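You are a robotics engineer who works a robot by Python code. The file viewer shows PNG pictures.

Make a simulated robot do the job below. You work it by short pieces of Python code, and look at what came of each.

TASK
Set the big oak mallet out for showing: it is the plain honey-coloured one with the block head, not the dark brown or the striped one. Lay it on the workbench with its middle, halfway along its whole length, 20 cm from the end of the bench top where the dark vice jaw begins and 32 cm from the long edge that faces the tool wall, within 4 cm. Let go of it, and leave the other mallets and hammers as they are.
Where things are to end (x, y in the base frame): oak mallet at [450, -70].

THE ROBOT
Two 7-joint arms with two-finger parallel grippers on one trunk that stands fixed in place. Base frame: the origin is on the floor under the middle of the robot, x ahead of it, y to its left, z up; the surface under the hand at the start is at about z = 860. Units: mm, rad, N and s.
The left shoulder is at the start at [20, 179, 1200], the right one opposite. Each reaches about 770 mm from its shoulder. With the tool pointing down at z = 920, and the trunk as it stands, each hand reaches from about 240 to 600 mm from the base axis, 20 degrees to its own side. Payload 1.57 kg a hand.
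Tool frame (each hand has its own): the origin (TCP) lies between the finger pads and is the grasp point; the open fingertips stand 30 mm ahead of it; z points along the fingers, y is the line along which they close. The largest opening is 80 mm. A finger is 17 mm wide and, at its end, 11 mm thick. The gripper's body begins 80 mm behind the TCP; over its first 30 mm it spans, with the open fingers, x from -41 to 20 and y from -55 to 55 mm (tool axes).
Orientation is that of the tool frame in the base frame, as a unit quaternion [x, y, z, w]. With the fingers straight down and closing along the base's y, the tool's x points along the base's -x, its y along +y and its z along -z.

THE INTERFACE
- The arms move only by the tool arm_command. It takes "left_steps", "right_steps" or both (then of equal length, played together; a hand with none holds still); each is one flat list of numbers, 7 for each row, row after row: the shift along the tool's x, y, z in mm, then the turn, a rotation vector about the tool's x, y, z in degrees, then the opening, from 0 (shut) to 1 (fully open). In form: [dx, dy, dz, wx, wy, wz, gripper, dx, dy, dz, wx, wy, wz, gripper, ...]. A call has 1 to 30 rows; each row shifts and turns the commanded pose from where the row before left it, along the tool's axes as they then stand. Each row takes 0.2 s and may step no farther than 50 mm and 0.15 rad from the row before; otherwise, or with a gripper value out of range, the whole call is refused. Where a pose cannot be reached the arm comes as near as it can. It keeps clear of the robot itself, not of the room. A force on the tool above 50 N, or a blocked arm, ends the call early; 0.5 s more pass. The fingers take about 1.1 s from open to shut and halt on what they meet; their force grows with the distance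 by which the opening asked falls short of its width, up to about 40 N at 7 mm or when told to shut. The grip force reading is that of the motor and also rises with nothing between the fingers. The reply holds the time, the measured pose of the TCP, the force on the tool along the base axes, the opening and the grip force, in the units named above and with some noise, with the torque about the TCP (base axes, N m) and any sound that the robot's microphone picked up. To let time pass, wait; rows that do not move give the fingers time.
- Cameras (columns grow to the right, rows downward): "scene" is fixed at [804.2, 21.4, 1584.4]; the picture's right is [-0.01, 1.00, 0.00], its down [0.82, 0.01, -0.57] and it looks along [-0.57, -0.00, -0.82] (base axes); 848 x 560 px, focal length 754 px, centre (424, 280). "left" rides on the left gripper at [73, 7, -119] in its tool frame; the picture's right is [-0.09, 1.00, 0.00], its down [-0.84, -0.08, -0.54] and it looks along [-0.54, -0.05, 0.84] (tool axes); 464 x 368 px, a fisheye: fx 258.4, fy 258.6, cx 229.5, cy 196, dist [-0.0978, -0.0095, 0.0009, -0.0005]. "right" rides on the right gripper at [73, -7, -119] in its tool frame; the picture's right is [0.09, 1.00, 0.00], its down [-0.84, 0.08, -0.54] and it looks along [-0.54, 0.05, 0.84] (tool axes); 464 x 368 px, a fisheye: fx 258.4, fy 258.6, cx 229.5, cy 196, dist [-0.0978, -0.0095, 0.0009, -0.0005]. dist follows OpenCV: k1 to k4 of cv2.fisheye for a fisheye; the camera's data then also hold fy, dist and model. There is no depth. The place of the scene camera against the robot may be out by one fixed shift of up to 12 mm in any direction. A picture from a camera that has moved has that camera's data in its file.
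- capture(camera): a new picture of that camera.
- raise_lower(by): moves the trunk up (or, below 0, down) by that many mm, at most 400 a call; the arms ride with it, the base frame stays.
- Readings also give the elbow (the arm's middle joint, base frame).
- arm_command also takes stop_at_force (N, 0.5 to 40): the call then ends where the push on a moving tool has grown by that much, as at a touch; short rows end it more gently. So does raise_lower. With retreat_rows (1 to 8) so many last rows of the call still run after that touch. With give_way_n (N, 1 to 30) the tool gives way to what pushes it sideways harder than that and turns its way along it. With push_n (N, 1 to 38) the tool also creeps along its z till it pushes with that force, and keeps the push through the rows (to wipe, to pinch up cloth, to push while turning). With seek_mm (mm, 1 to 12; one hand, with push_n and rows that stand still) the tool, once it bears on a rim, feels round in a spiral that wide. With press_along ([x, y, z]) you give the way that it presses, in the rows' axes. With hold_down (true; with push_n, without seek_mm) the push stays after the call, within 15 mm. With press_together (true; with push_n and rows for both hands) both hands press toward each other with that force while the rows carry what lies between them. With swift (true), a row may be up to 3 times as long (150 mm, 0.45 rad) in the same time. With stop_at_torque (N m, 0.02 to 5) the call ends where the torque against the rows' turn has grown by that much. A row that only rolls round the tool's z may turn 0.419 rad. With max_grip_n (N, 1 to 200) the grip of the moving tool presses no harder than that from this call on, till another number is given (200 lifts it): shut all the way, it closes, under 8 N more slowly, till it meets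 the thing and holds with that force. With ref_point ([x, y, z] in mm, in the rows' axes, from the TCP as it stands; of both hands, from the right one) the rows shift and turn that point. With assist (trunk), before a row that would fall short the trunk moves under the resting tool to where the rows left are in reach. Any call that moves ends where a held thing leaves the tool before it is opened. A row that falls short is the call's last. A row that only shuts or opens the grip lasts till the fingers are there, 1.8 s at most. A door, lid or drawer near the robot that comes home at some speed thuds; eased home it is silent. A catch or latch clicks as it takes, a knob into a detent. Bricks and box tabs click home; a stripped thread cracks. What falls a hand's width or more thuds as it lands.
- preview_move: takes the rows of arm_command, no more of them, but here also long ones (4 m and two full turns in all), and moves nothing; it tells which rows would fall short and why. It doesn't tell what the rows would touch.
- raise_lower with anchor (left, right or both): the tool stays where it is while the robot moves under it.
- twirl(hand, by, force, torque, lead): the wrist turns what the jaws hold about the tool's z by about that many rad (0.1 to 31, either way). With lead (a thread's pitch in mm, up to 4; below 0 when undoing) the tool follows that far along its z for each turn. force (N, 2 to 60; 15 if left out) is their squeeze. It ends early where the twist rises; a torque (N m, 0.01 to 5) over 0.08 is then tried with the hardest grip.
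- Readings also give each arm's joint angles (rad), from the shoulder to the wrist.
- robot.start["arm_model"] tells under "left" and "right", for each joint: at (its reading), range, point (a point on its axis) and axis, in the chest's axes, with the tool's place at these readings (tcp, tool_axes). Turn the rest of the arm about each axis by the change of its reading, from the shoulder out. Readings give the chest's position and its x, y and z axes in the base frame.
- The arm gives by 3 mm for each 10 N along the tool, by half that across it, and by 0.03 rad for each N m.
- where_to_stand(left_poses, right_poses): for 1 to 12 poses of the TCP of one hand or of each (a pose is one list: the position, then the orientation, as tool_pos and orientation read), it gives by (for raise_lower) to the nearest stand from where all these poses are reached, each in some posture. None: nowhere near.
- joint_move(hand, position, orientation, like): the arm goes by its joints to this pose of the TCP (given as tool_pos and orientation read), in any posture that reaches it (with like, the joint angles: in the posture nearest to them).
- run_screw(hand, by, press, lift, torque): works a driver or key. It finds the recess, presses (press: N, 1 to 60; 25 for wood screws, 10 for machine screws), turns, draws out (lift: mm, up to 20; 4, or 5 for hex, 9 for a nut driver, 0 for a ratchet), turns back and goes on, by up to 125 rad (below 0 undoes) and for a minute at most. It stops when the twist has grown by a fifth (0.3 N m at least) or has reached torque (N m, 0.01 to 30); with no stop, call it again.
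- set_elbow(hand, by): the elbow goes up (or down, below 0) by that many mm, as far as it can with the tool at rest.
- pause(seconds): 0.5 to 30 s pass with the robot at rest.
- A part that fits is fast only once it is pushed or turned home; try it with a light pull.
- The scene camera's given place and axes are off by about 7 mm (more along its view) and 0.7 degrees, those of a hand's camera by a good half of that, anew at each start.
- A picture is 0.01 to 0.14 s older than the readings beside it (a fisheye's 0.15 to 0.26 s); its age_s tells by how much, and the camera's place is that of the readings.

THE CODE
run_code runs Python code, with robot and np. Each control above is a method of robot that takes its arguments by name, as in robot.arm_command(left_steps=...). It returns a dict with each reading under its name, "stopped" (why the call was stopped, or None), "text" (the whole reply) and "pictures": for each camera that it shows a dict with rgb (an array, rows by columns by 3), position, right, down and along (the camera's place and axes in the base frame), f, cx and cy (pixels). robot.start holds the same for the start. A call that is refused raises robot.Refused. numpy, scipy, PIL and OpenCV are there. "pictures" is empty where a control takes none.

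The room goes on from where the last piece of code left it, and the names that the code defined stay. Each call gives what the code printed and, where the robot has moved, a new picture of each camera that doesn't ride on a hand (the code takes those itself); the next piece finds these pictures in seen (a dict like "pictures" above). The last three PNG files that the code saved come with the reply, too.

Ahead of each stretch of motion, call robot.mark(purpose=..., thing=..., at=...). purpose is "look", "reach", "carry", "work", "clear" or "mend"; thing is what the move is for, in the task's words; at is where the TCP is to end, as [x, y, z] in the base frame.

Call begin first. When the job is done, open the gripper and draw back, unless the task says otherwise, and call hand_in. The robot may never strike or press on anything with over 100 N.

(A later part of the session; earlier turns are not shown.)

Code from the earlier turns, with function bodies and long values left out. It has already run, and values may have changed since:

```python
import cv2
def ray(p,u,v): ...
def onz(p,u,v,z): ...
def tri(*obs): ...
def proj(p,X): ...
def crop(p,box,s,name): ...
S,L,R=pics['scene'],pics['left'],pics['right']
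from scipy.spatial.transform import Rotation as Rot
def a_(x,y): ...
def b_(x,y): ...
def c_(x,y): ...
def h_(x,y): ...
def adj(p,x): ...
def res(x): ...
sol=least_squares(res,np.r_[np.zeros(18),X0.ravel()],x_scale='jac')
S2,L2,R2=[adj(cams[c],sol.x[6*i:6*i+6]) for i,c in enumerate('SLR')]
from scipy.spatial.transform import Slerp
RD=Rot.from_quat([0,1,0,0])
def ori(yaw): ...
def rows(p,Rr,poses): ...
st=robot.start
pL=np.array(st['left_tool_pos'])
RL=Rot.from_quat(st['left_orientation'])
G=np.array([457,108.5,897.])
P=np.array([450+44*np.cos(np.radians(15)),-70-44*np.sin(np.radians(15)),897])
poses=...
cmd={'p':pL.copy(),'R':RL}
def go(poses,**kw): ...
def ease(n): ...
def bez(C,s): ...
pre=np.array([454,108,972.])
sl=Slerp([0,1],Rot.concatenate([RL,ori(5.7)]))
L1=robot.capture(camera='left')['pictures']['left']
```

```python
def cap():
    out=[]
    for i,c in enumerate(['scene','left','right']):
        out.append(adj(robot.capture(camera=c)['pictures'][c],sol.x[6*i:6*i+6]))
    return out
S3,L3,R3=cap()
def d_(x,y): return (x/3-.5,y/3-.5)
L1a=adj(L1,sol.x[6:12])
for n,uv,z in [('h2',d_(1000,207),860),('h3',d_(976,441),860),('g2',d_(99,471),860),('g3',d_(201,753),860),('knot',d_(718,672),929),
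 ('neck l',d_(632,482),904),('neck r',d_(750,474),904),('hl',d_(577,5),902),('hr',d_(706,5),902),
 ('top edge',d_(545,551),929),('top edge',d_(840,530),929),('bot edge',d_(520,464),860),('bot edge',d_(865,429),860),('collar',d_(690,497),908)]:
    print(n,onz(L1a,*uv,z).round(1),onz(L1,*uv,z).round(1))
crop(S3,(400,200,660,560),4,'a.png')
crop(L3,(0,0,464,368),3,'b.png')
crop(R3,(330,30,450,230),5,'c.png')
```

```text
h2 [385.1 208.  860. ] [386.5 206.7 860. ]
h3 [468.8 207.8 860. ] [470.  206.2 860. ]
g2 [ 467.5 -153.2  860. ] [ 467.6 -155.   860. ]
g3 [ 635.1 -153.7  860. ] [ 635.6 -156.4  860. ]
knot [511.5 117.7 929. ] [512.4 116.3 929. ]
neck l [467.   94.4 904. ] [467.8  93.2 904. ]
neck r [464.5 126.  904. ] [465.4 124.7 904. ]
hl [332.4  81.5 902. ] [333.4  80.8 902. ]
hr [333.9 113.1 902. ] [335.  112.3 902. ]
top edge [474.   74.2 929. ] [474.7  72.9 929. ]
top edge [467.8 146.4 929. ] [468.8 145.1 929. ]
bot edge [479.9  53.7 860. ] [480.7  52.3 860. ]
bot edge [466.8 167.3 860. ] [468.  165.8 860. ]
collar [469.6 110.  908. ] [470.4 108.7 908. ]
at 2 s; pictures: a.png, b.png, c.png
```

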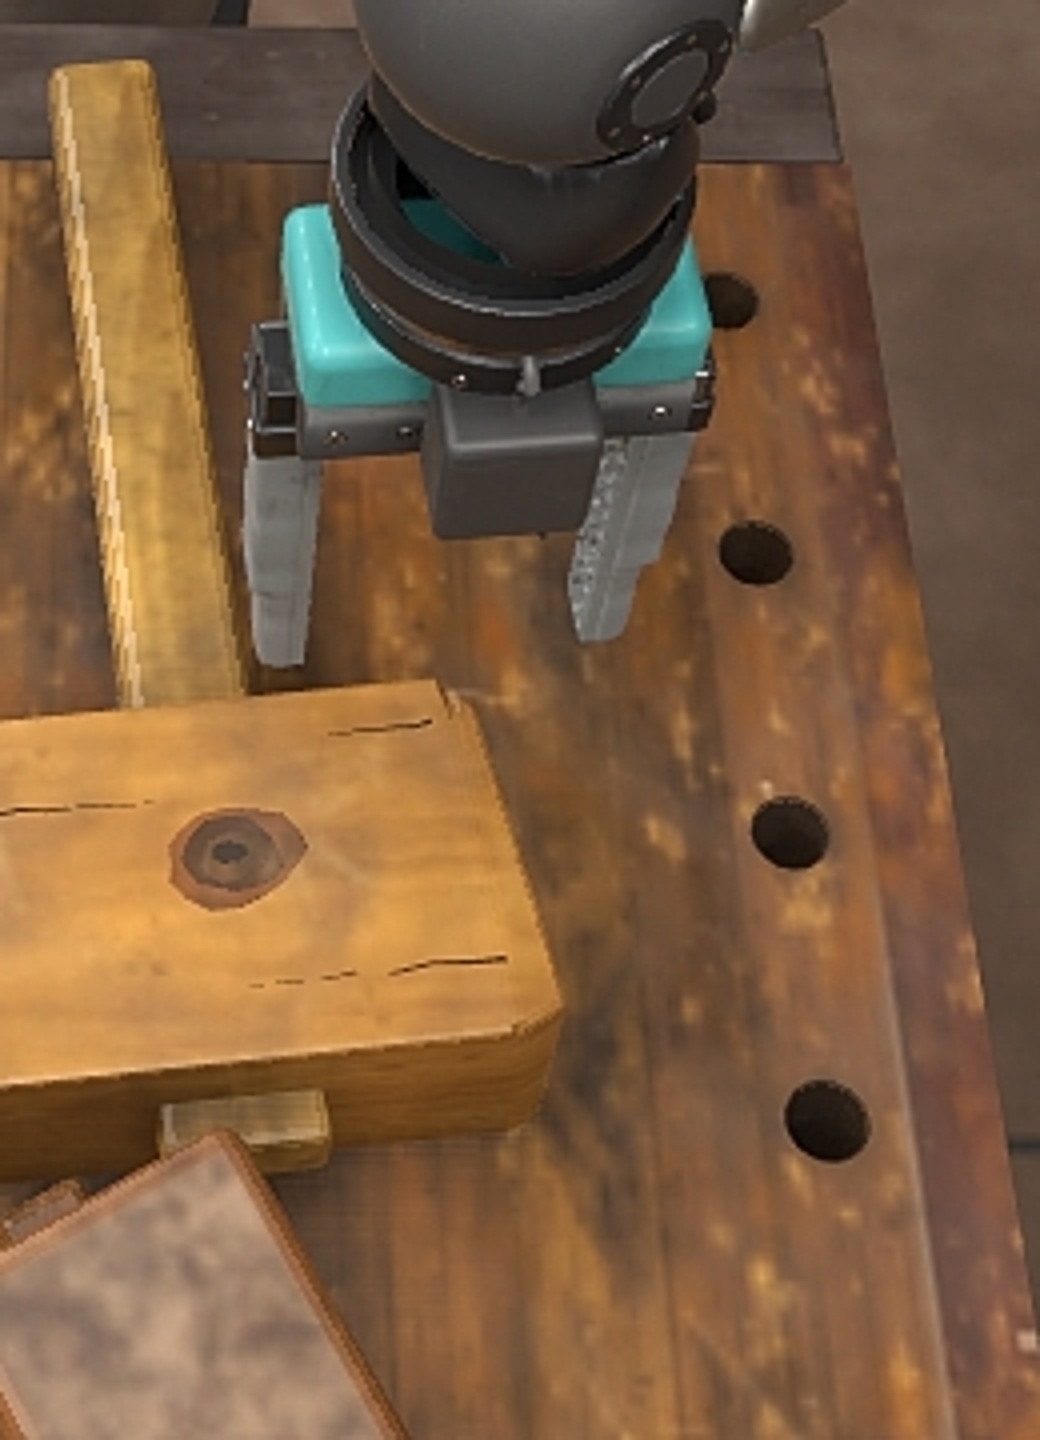

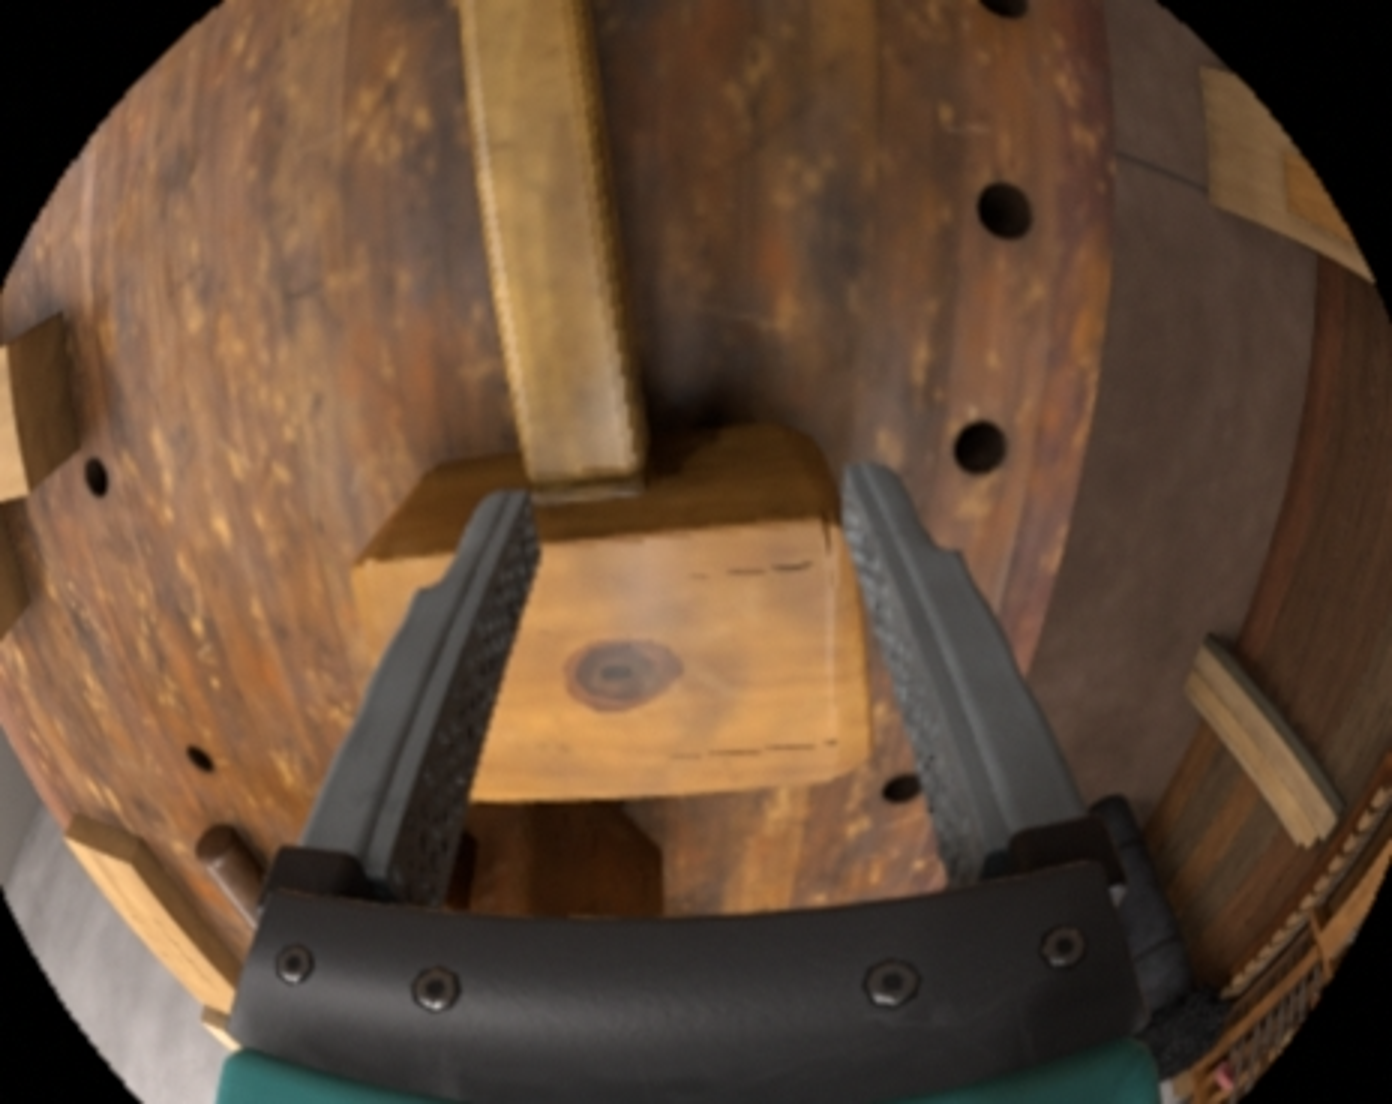

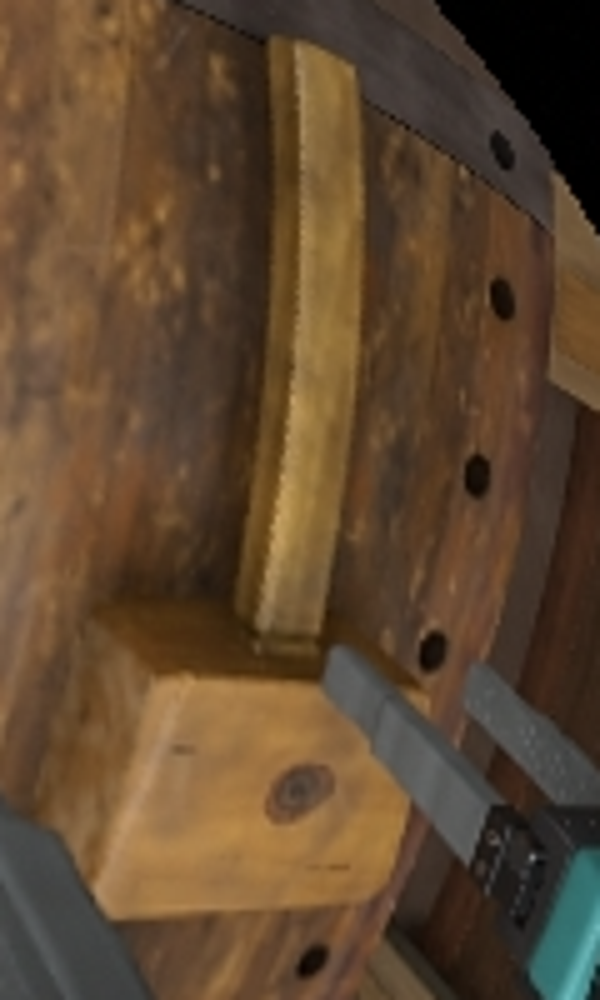

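```python
import time
tpl=cv2.cvtColor(S['rgb'],cv2.COLOR_RGB2GRAY)[399:440,496:545]
def knot(p):
    m=cv2.matchTemplate(cv2.cvtColor(p['rgb'],cv2.COLOR_RGB2GRAY),tpl,cv2.TM_CCOEFF_NORMED)
    _,mx,_,loc=cv2.minMaxLoc(m);uv=(loc[0]+23.75,loc[1]+19.75)
    return uv,round(mx,2),onz(S2,*uv,929).round(1)
for i in range(4):
    r=robot.capture(camera='scene');print(r.get('t'),knot(r['pictures']['scene']));time.sleep(.2)
S3,L3,R3=cap()
print(knot(S3))
crop(S3,(320,200,580,560),4,'a.png')
crop(L3,(0,0,464,368),3,'b.png')
crop(R3,(310,20,430,230),5,'c.png')
```

```text
None ((456.75, 412.75), 0.97, array([507.4,  58.1, 929. ]))
None ((456.75, 412.75), 0.97, array([507.4,  58.1, 929. ]))
None ((456.75, 412.75), 0.97, array([507.4,  58.1, 929. ]))
None ((456.75, 412.75), 0.97, array([507.4,  58.1, 929. ]))
((456.75, 412.75), 0.97, array([507.4,  58.1, 929. ]))
at 2 s; pictures: a.png, b.png, c.png
```

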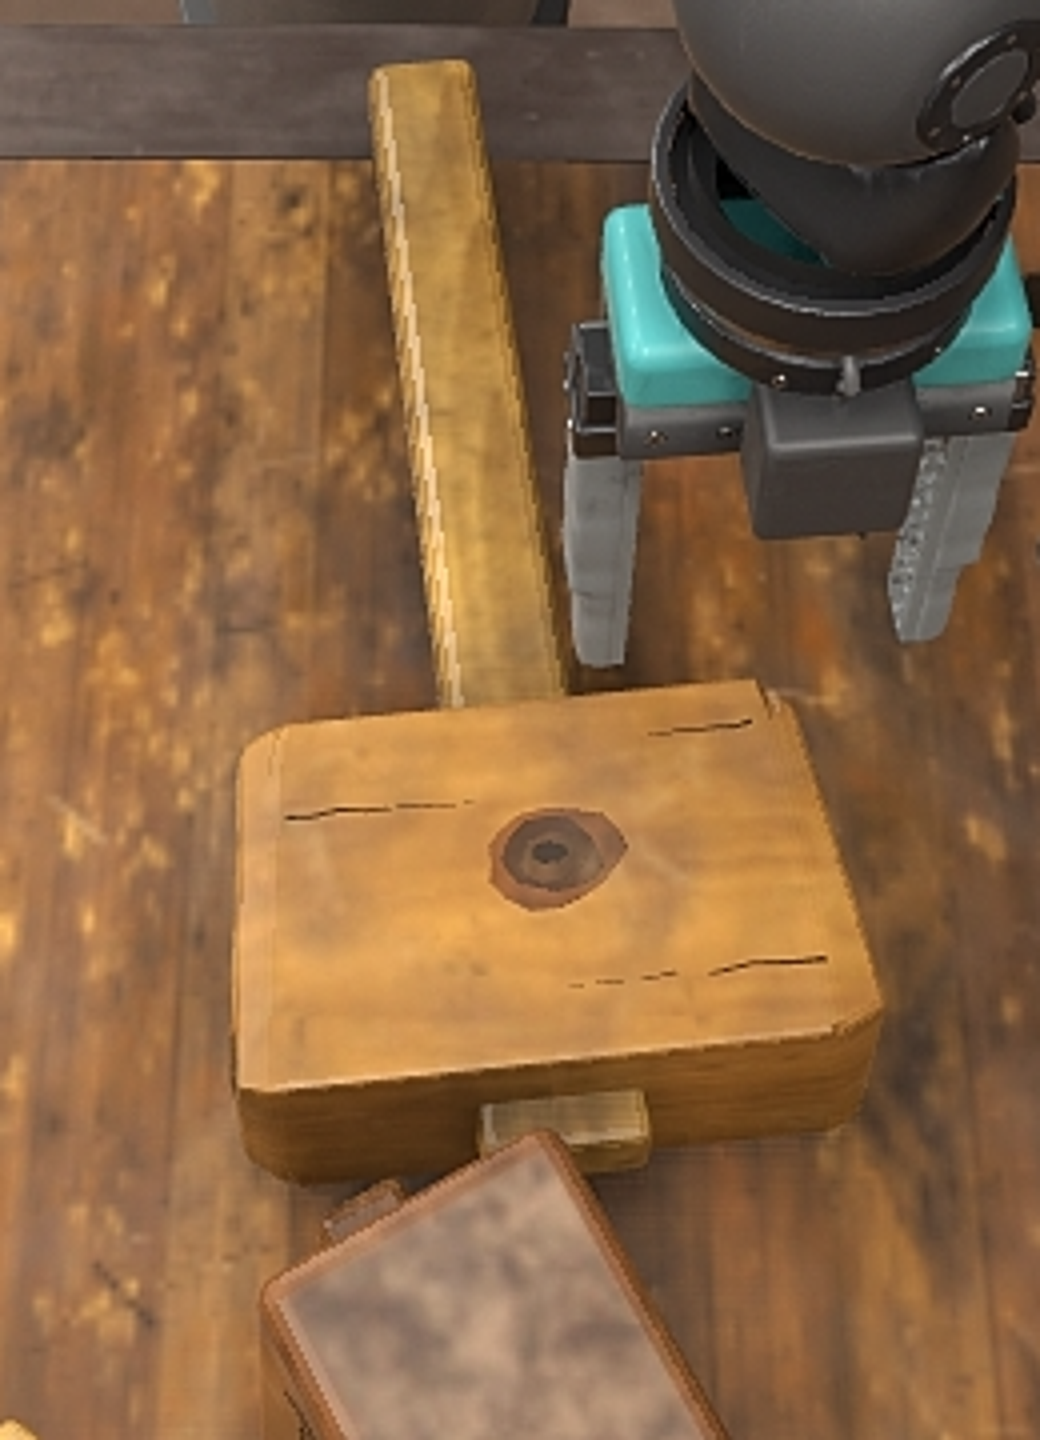

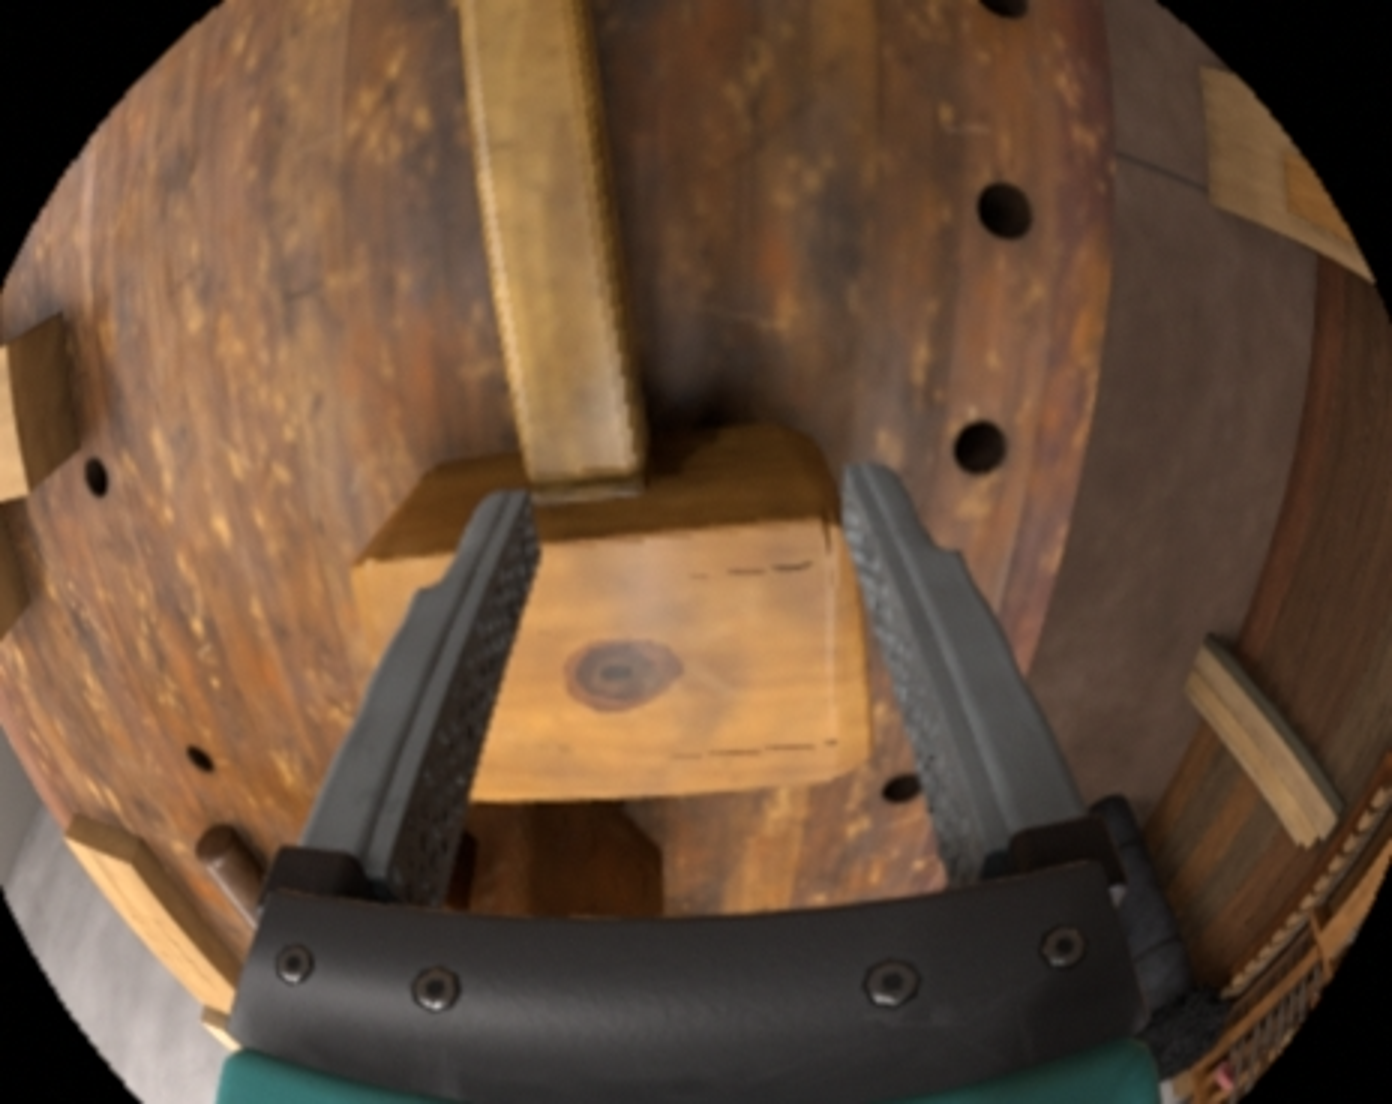

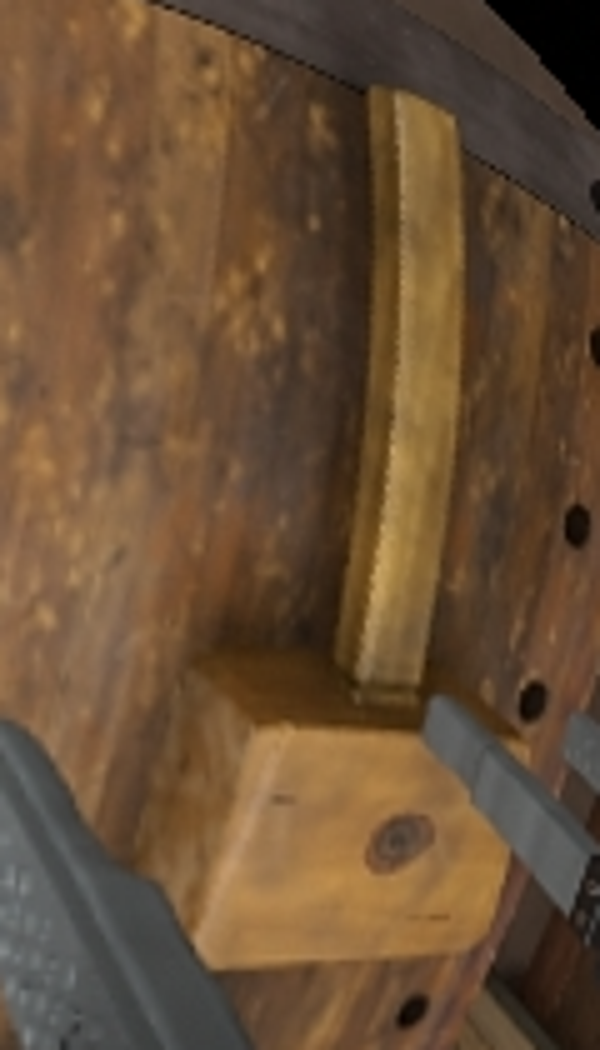

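```python
r=robot.pause(seconds=0.5);print(r['t'],r['left_tool_pos'],r['left_orientation'],r['left_ft_force'])
S3,L3,R3=cap()
print(knot(S3))
crop(S3,(320,200,580,560),4,'a.png')
crop(L3,(0,0,464,368),3,'b.png')
crop(R3,(310,20,430,230),5,'c.png')
```

```text
2.9 [453.8, 108.2, 974.3] [-0.047, 0.999, 0.0, -0.002] [-0.5, -1.0, 0.5]
((453.75, 411.75), 0.96, array([506.5,  55.3, 929. ]))
at 3 s; pictures: scene, a.png, b.png, c.png
```

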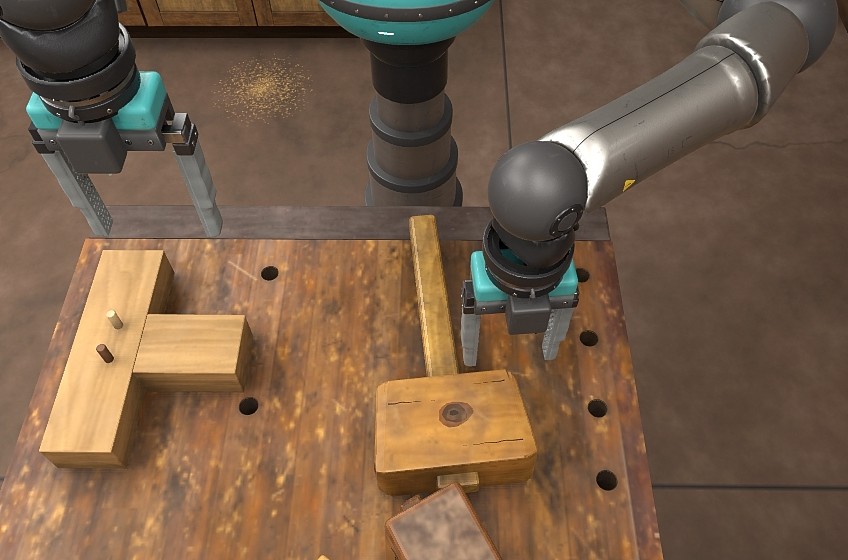

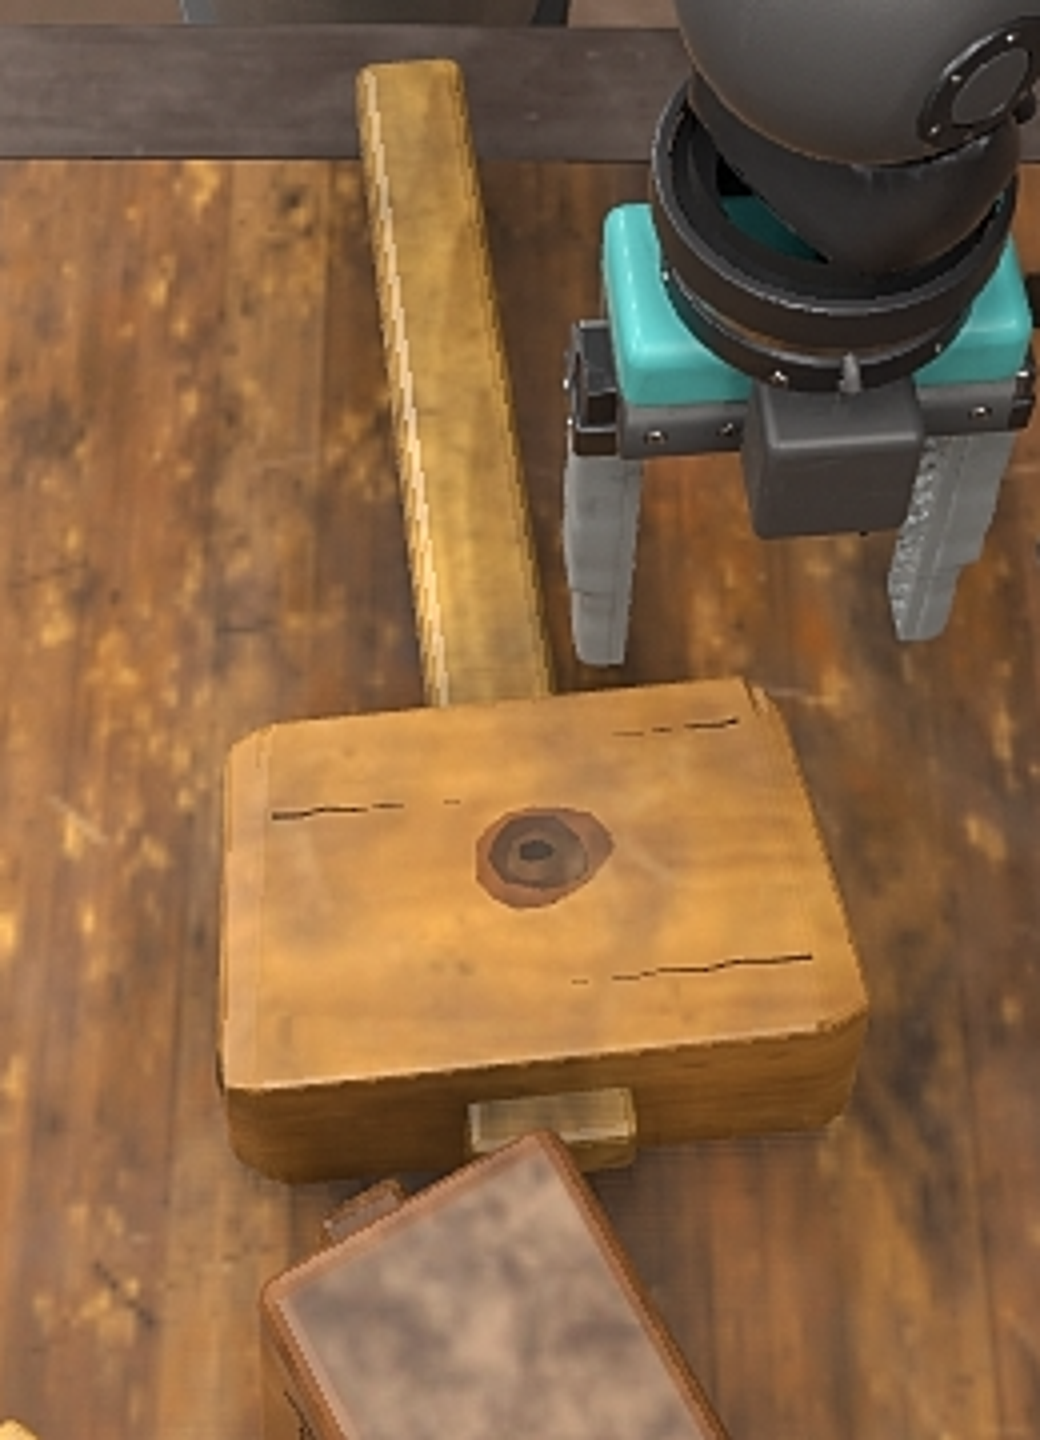

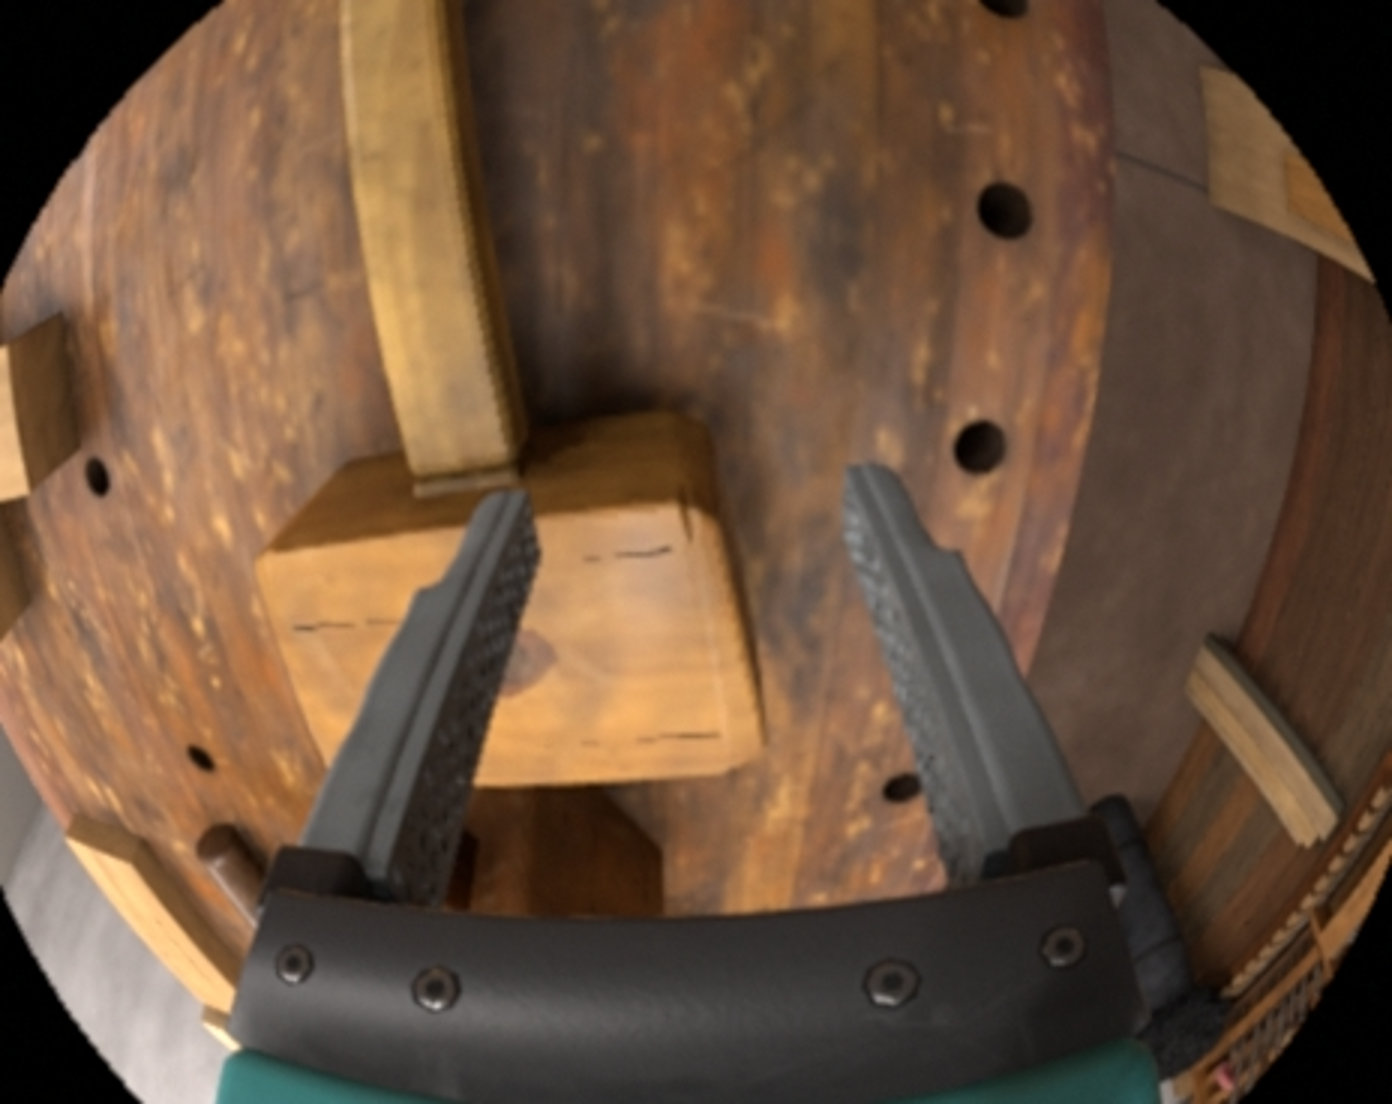

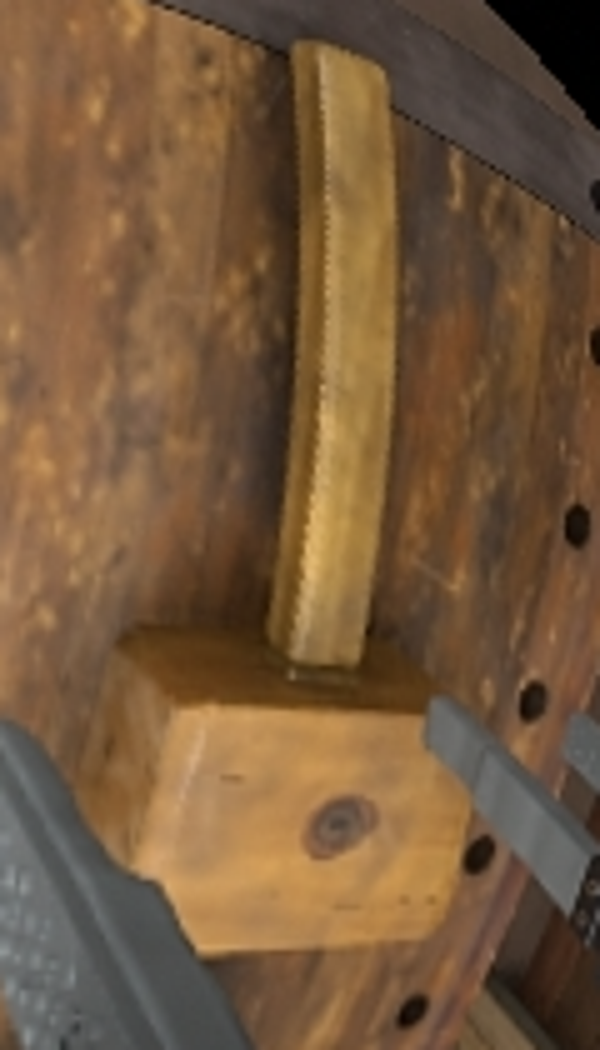

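```python
def e_(x,y): return (320+x/4-.5,200+y/4-.5)
def f_(x,y): return (310+x/5-.5,20+y/5-.5)
print('knot',tri((S3,*e_(536,850)),(R3,*f_(335,825))))
print('crack1',tri((S3,*e_(738,720)),(L3,*d_(672,548))))
print('crack2',tri((S3,*e_(811,957)),(L3,*d_(720,735))))
print('crack3',tri((S3,*e_(272,817)),(L3,*d_(293,628))))
print('neck',tri((L3,*d_(414,474)),(R3,*f_(295,660))),tri((L3,*d_(508,460)),(R3,*f_(360,664))))
print('end',tri((S3,*e_(372,66)),(R3,*f_(322,44))),tri((S3,*e_(452,60)),(R3,*f_(385,68))))
for n,uv,z in [('top edge',d_(275,550),929),('top edge',d_(468,526),929),('top edge',d_(676,501),929),('bot',d_(350,461),860),('bot',d_(668,410),860),('hl',d_(342,5),904),('hr',d_(440,5),905),('hr bottom',d_(465,5),885),('neck bottom',d_(526,440),885)]:
    print(n,onz(L3,*uv,z).round(1))
for n,uv,z in [('tenon l',e_(474,1150),906),('tenon r',e_(634,1133),906),('end',e_(410,61),905),('top nl',e_(268,724),929),('top nr',e_(742,679),929),('fl',e_(262,1088),929),('fr',e_(818,1031),929)]:
    print(n,onz(S3,*uv,z).round(1))
```

```text
knot (array([506.8,  54.9, 929. ]), [0.1, 0.1])
crack1 (array([472.8, 104.8, 930. ]), [0.7, 0.7])
crack2 (array([533.7, 118.3, 930.9]), [0.6, 0.6])
crack3 (array([499. ,  -7.2, 929.4]), [0.1, 0.1])
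neck (array([461.7,  33.2, 905.9]), [0.7, 0.7]) (array([458.1,  61.4, 906.4]), [0.9, 0.9])
end (array([247.8,  10.9, 902.4]), [0.5, 0.5]) (array([246. ,  34.9, 905. ]), [0.8, 0.8])
top edge [472.8  -5.7 929. ]
top edge [467.   54.9 929. ]
top edge [460.8 106.6 929. ]
bot [476.1 -10.2 860. ]
bot [462.  103.1 860. ]
hl [315.4  15.6 904. ]
hr [326.   46.1 905. ]
hr bottom [322.2  47.  885. ]
neck bottom [461.9  62.  885. ]
tenon l [570.8  40.7 906. ]
tenon r [566.5  77.5 906. ]
end [247.4  22.3 905. ]
top nl [474.3  -9.2 929. ]
top nr [461.1 105.8 929. ]
fl [565.1  -7.1 929. ]
fr [550.6 118.4 929. ]
at 3 s; pictures: none, as the robot has not moved
```

```python
G=np.array([454.5,46.3,896.])
robot.mark(purpose='reach',thing='oak mallet',at=G.tolist())
path=[(bez([pre,[453,55,976],[451,44,975],[454,46.3,945],G],s),ori(5.7+.7*s),.8) for s in ease(10)]
for q,_,_ in path: print(q.round(1))
r=go(path)
S4,L4,R4=cap()
print(knot(S4))
crop(L4,(0,0,464,368),3,'b.png')
crop(R4,(310,80,450,230),6,'c.png')
```

```text
[453.9 102.3 972.4]
[453.5  88.6 973.2]
[453.1  72.8 973.2]
[452.7  59.8 970.2]
[452.7  51.5 962.6]
[453.   47.5 949.6]
[453.6  46.3 932.7]
[454.2  46.2 915.1]
[454.4  46.3 901.4]
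[454.5  46.3 896. ]
t: 5.2
left_tool_pos: [454.3, 47.6, 895.9]
left_orientation: [-0.057, 0.998, 0.003, 0.0]
left_ft_force: [-0.6, 0.5, -0.1]
left_moment: [0.02, 0.01, 0.0]
left_opening: 65.1
left_finger_force: 0.0
left_joint angles: [1.408, 0.38, -1.649, 1.415, 1.44, -1.415, 1.162]
left_elbow: [298.9, 260.4, 1152.6]
left joints allow a turn about the tool's z of: [4.014, -1.745]
trunk travel left (down, up): [-253.0, 317.0]
chest position: [-0.4, 0.4, 1200.3]
chest axes: [[1.0, 0.0, 0.0], [0.0, 1.0, 0.0], [0.0, 0.0, 1.0]]
((453.75, 411.75), 0.96, array([506.5,  55.3, 929. ]))
at 5 s; pictures: scene, b.png, c.png
```

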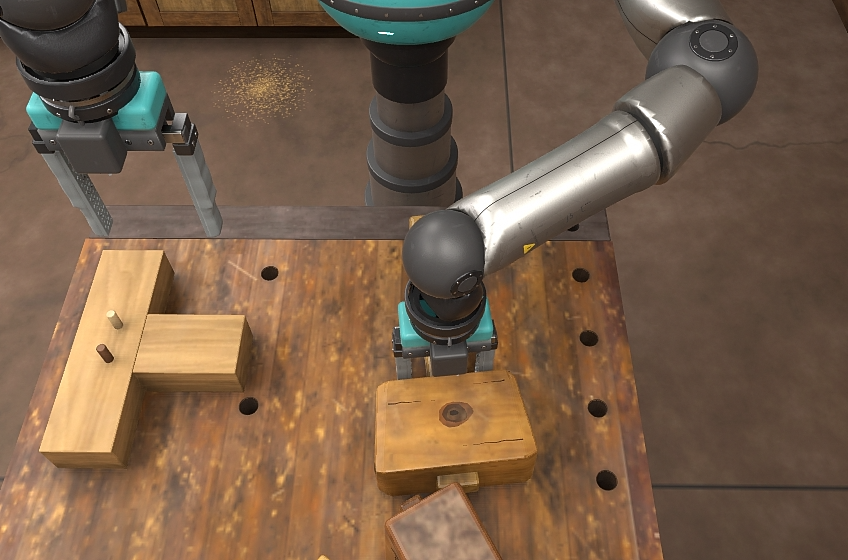

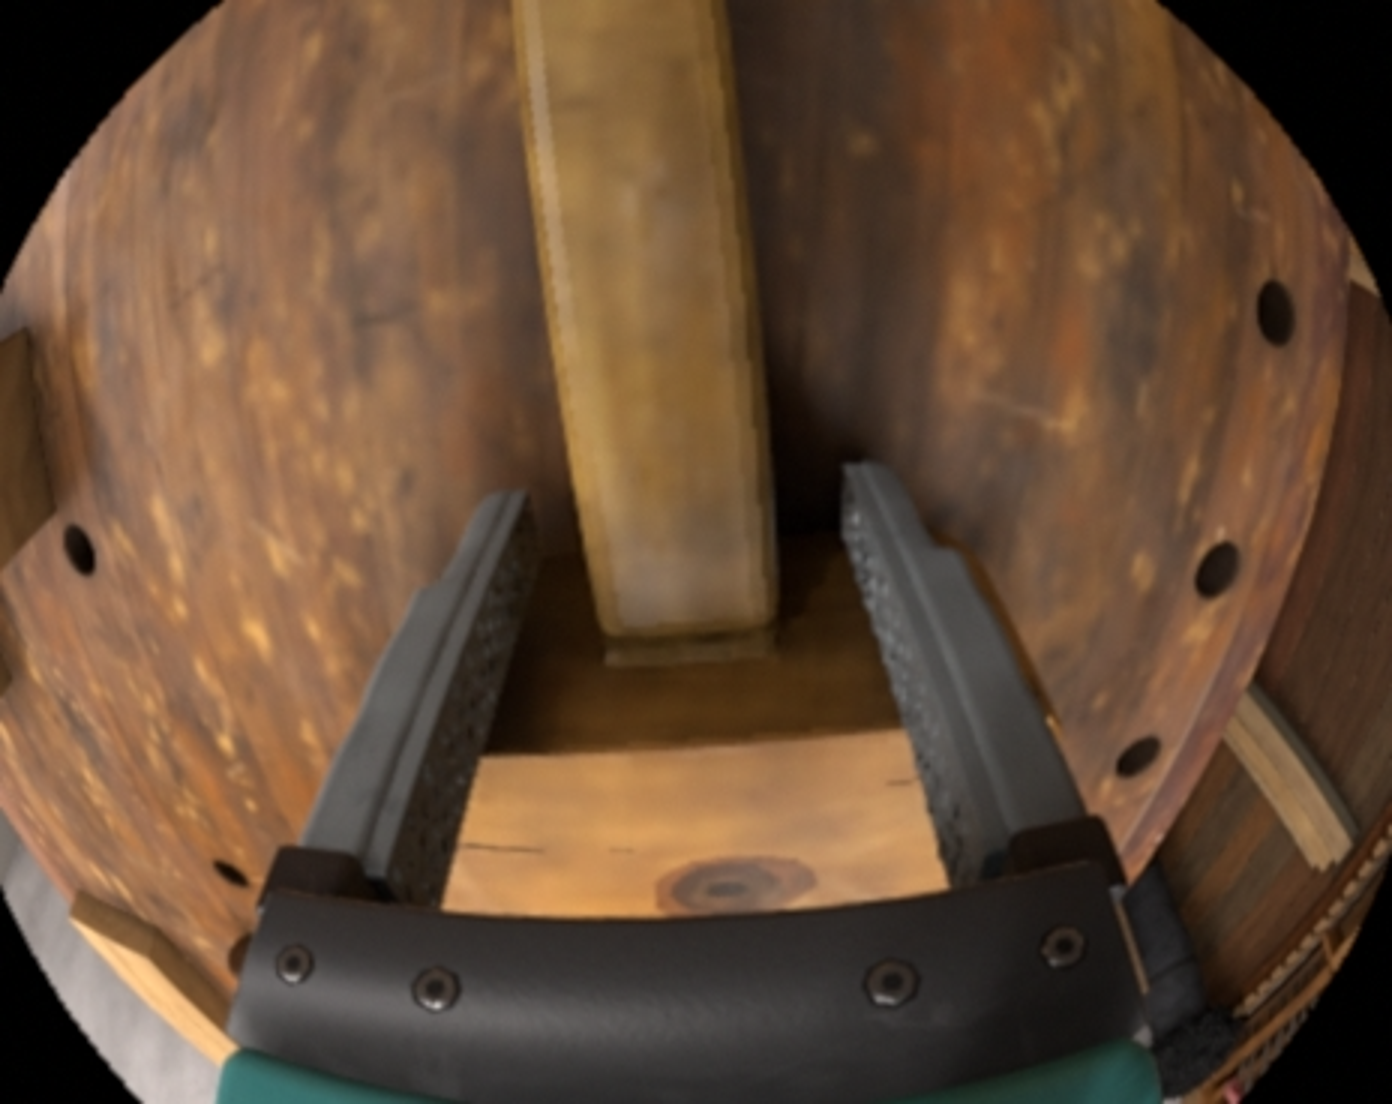

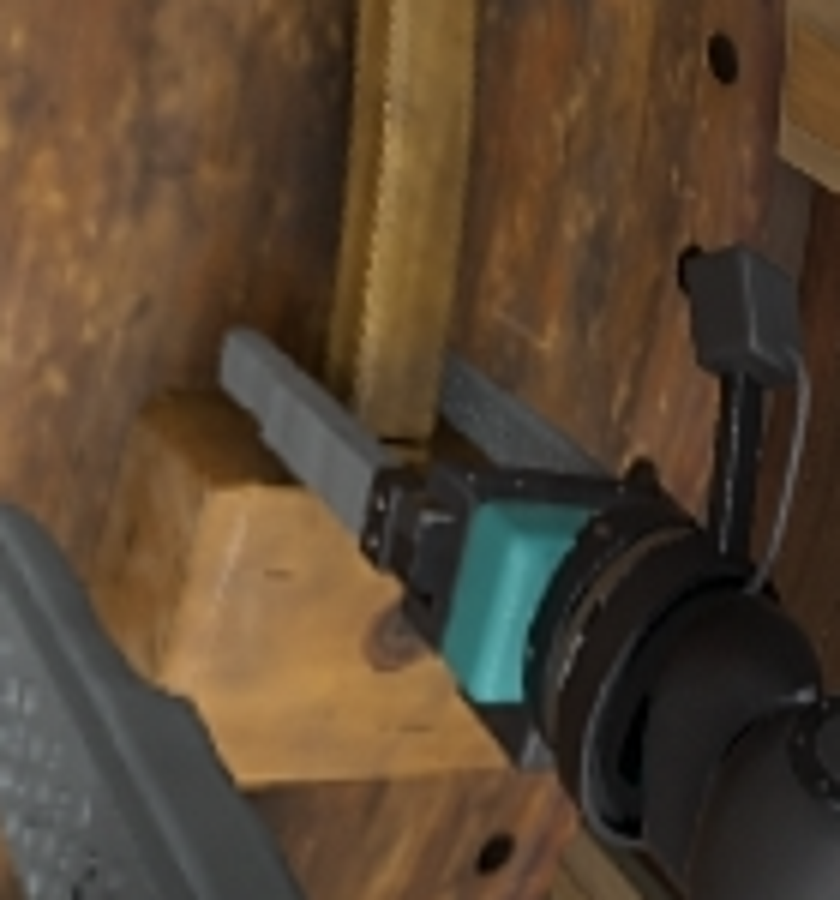

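```python
r=go([(G,ori(6.4),0)])
def dens(poly):
    poly=np.array(poly,float);return np.concatenate([np.linspace(a,b,60) for a,b in zip(poly,np.roll(poly,-1,0))])
M=dens([(-209,-16),(13.5,-16),(13.5,-67),(103.5,-75),(103.5,-19),(115,-19),(115,19),(103.5,19),(103.5,75),(13.5,67),(13.5,16),(-209,16)])
O={'dark':dens([(597,54),(680,103),(710,48),(628,-1),(618,18),(595,8),(586,24),(607,36)]),'striped':dens([(655,-50),(695,-89),(750,-30),(710,10)]),'T':dens([(384,-164),(454,-164),(454,-270),(384,-270)])}
from scipy.spatial.distance import cdist
def clear(q,yaw):
    c,s=np.cos(np.radians(yaw)),np.sin(np.radians(yaw));W=M@np.array([[c,s],[-s,c]])+q[:2]
    return {k:round(cdist(W,v).min()) for k,v in O.items()}
P=np.array([494,-81.5,896.])
up=G+[-8,-4,42]
for s in ease(12):
    q=bez([up,[438,-10,955],[450,-78,955],P+[0,0,45],P+[0,0,14]],s);yaw=6.4-21.4*min(1,s/.8)
    print(q.round(0),round(yaw,1),clear(q,yaw))
```

```text
t: 6.2
left_tool_pos: [454.1, 47.3, 895.8]
left_orientation: [-0.057, 0.998, 0.002, 0.001]
left_ft_force: [0.2, 0.1, 0.3]
left_mean force: [0.32, -0.44, 0.14]
left_moment: [-0.05, 0.01, 0.03]
left_opening: 33.1
left_finger_force: 39.7
left_joint angles: [1.408, 0.382, -1.648, 1.415, 1.44, -1.414, 1.164]
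left_elbow: [298.9, 260.4, 1152.6]
left joints allow a turn about the tool's z of: [4.014, -1.745]
trunk travel left (down, up): [-253.0, 317.0]
chest position: [-0.4, 0.4, 1200.3]
chest axes: [[1.0, 0.0, 0.0], [0.0, 1.0, 0.0], [0.0, 0.0, 1.0]]
[446.  38. 939.] 5.9 {'dark': 25, 'striped': 101, 'T': 137}
[445.  26. 942.] 4.4 {'dark': 26, 'striped': 102, 'T': 125}
[444.   8. 946.] 2.2 {'dark': 27, 'striped': 105, 'T': 106}
[446. -13. 949.] -0.5 {'dark': 31, 'striped': 95, 'T': 84}
[452. -35. 950.] -3.7 {'dark': 27, 'striped': 89, 'T': 61}
[461. -55. 948.] -7.0 {'dark': 20, 'striped': 78, 'T': 43}
[471. -68. 943.] -10.3 {'dark': 23, 'striped': 70, 'T': 33}
[481. -76. 935.] -13.4 {'dark': 35, 'striped': 59, 'T': 31}
[489. -80. 927.] -15.0 {'dark': 39, 'striped': 49, 'T': 34}
[493. -81. 919.] -15.0 {'dark': 38, 'striped': 45, 'T': 37}
[494. -81. 912.] -15.0 {'dark': 38, 'striped': 44, 'T': 38}
[494. -82. 910.] -15.0 {'dark': 38, 'striped': 44, 'T': 38}
at 6 s; pictures: scene
```

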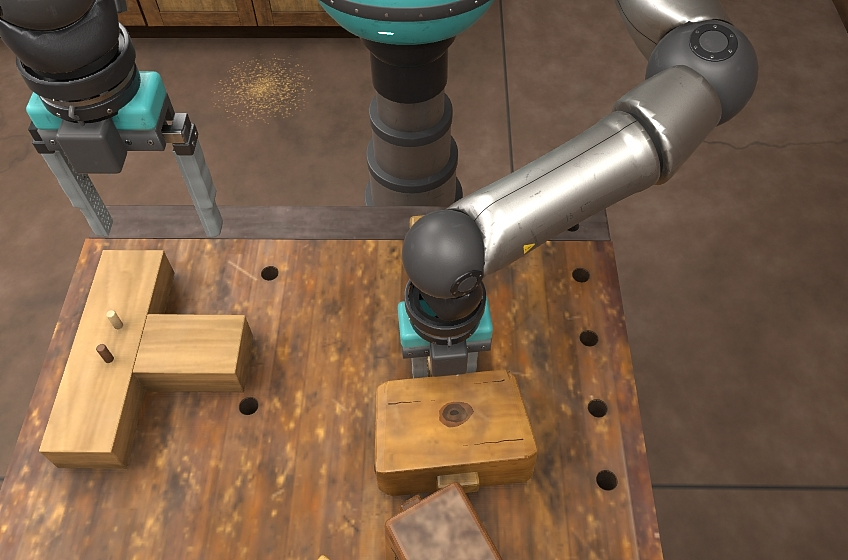

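```python
robot.mark(purpose='carry',thing='oak mallet',at=P.tolist())
up=G+[-10,-4,44]
r=go([(bez([G,G+[0,0,22],up],s),ori(6.4),0) for s in ease(5)])
S5,L5,R5=cap()
crop(S5,(320,200,580,560),4,'a.png')
crop(L5,(0,0,464,368),3,'b.png')
crop(R5,(310,20,450,230),5,'c.png')
```

```text
t: 8.3
left_tool_pos: [441.6, 43.4, 940.3]
left_orientation: [-0.057, 0.998, 0.001, -0.001]
left_ft_force: [1.1, -0.5, -7.8]
left_moment: [-0.04, 0.32, 0.01]
left_opening: 33.1
left_finger_force: 39.5
left_joint angles: [1.492, 0.412, -1.627, 1.513, 1.506, -1.482, 1.22]
left_elbow: [296.5, 269.9, 1176.9]
left joints allow a turn about the tool's z of: [4.189, -1.745]
trunk travel left (down, up): [-253.0, 317.0]
chest position: [0.1, 0.4, 1200.1]
chest axes: [[1.0, 0.0, -0.0005], [0.0, 1.0, 0.0], [0.0005, 0.0, 1.0]]
at 8 s; pictures: scene, a.png, b.png, c.png
```

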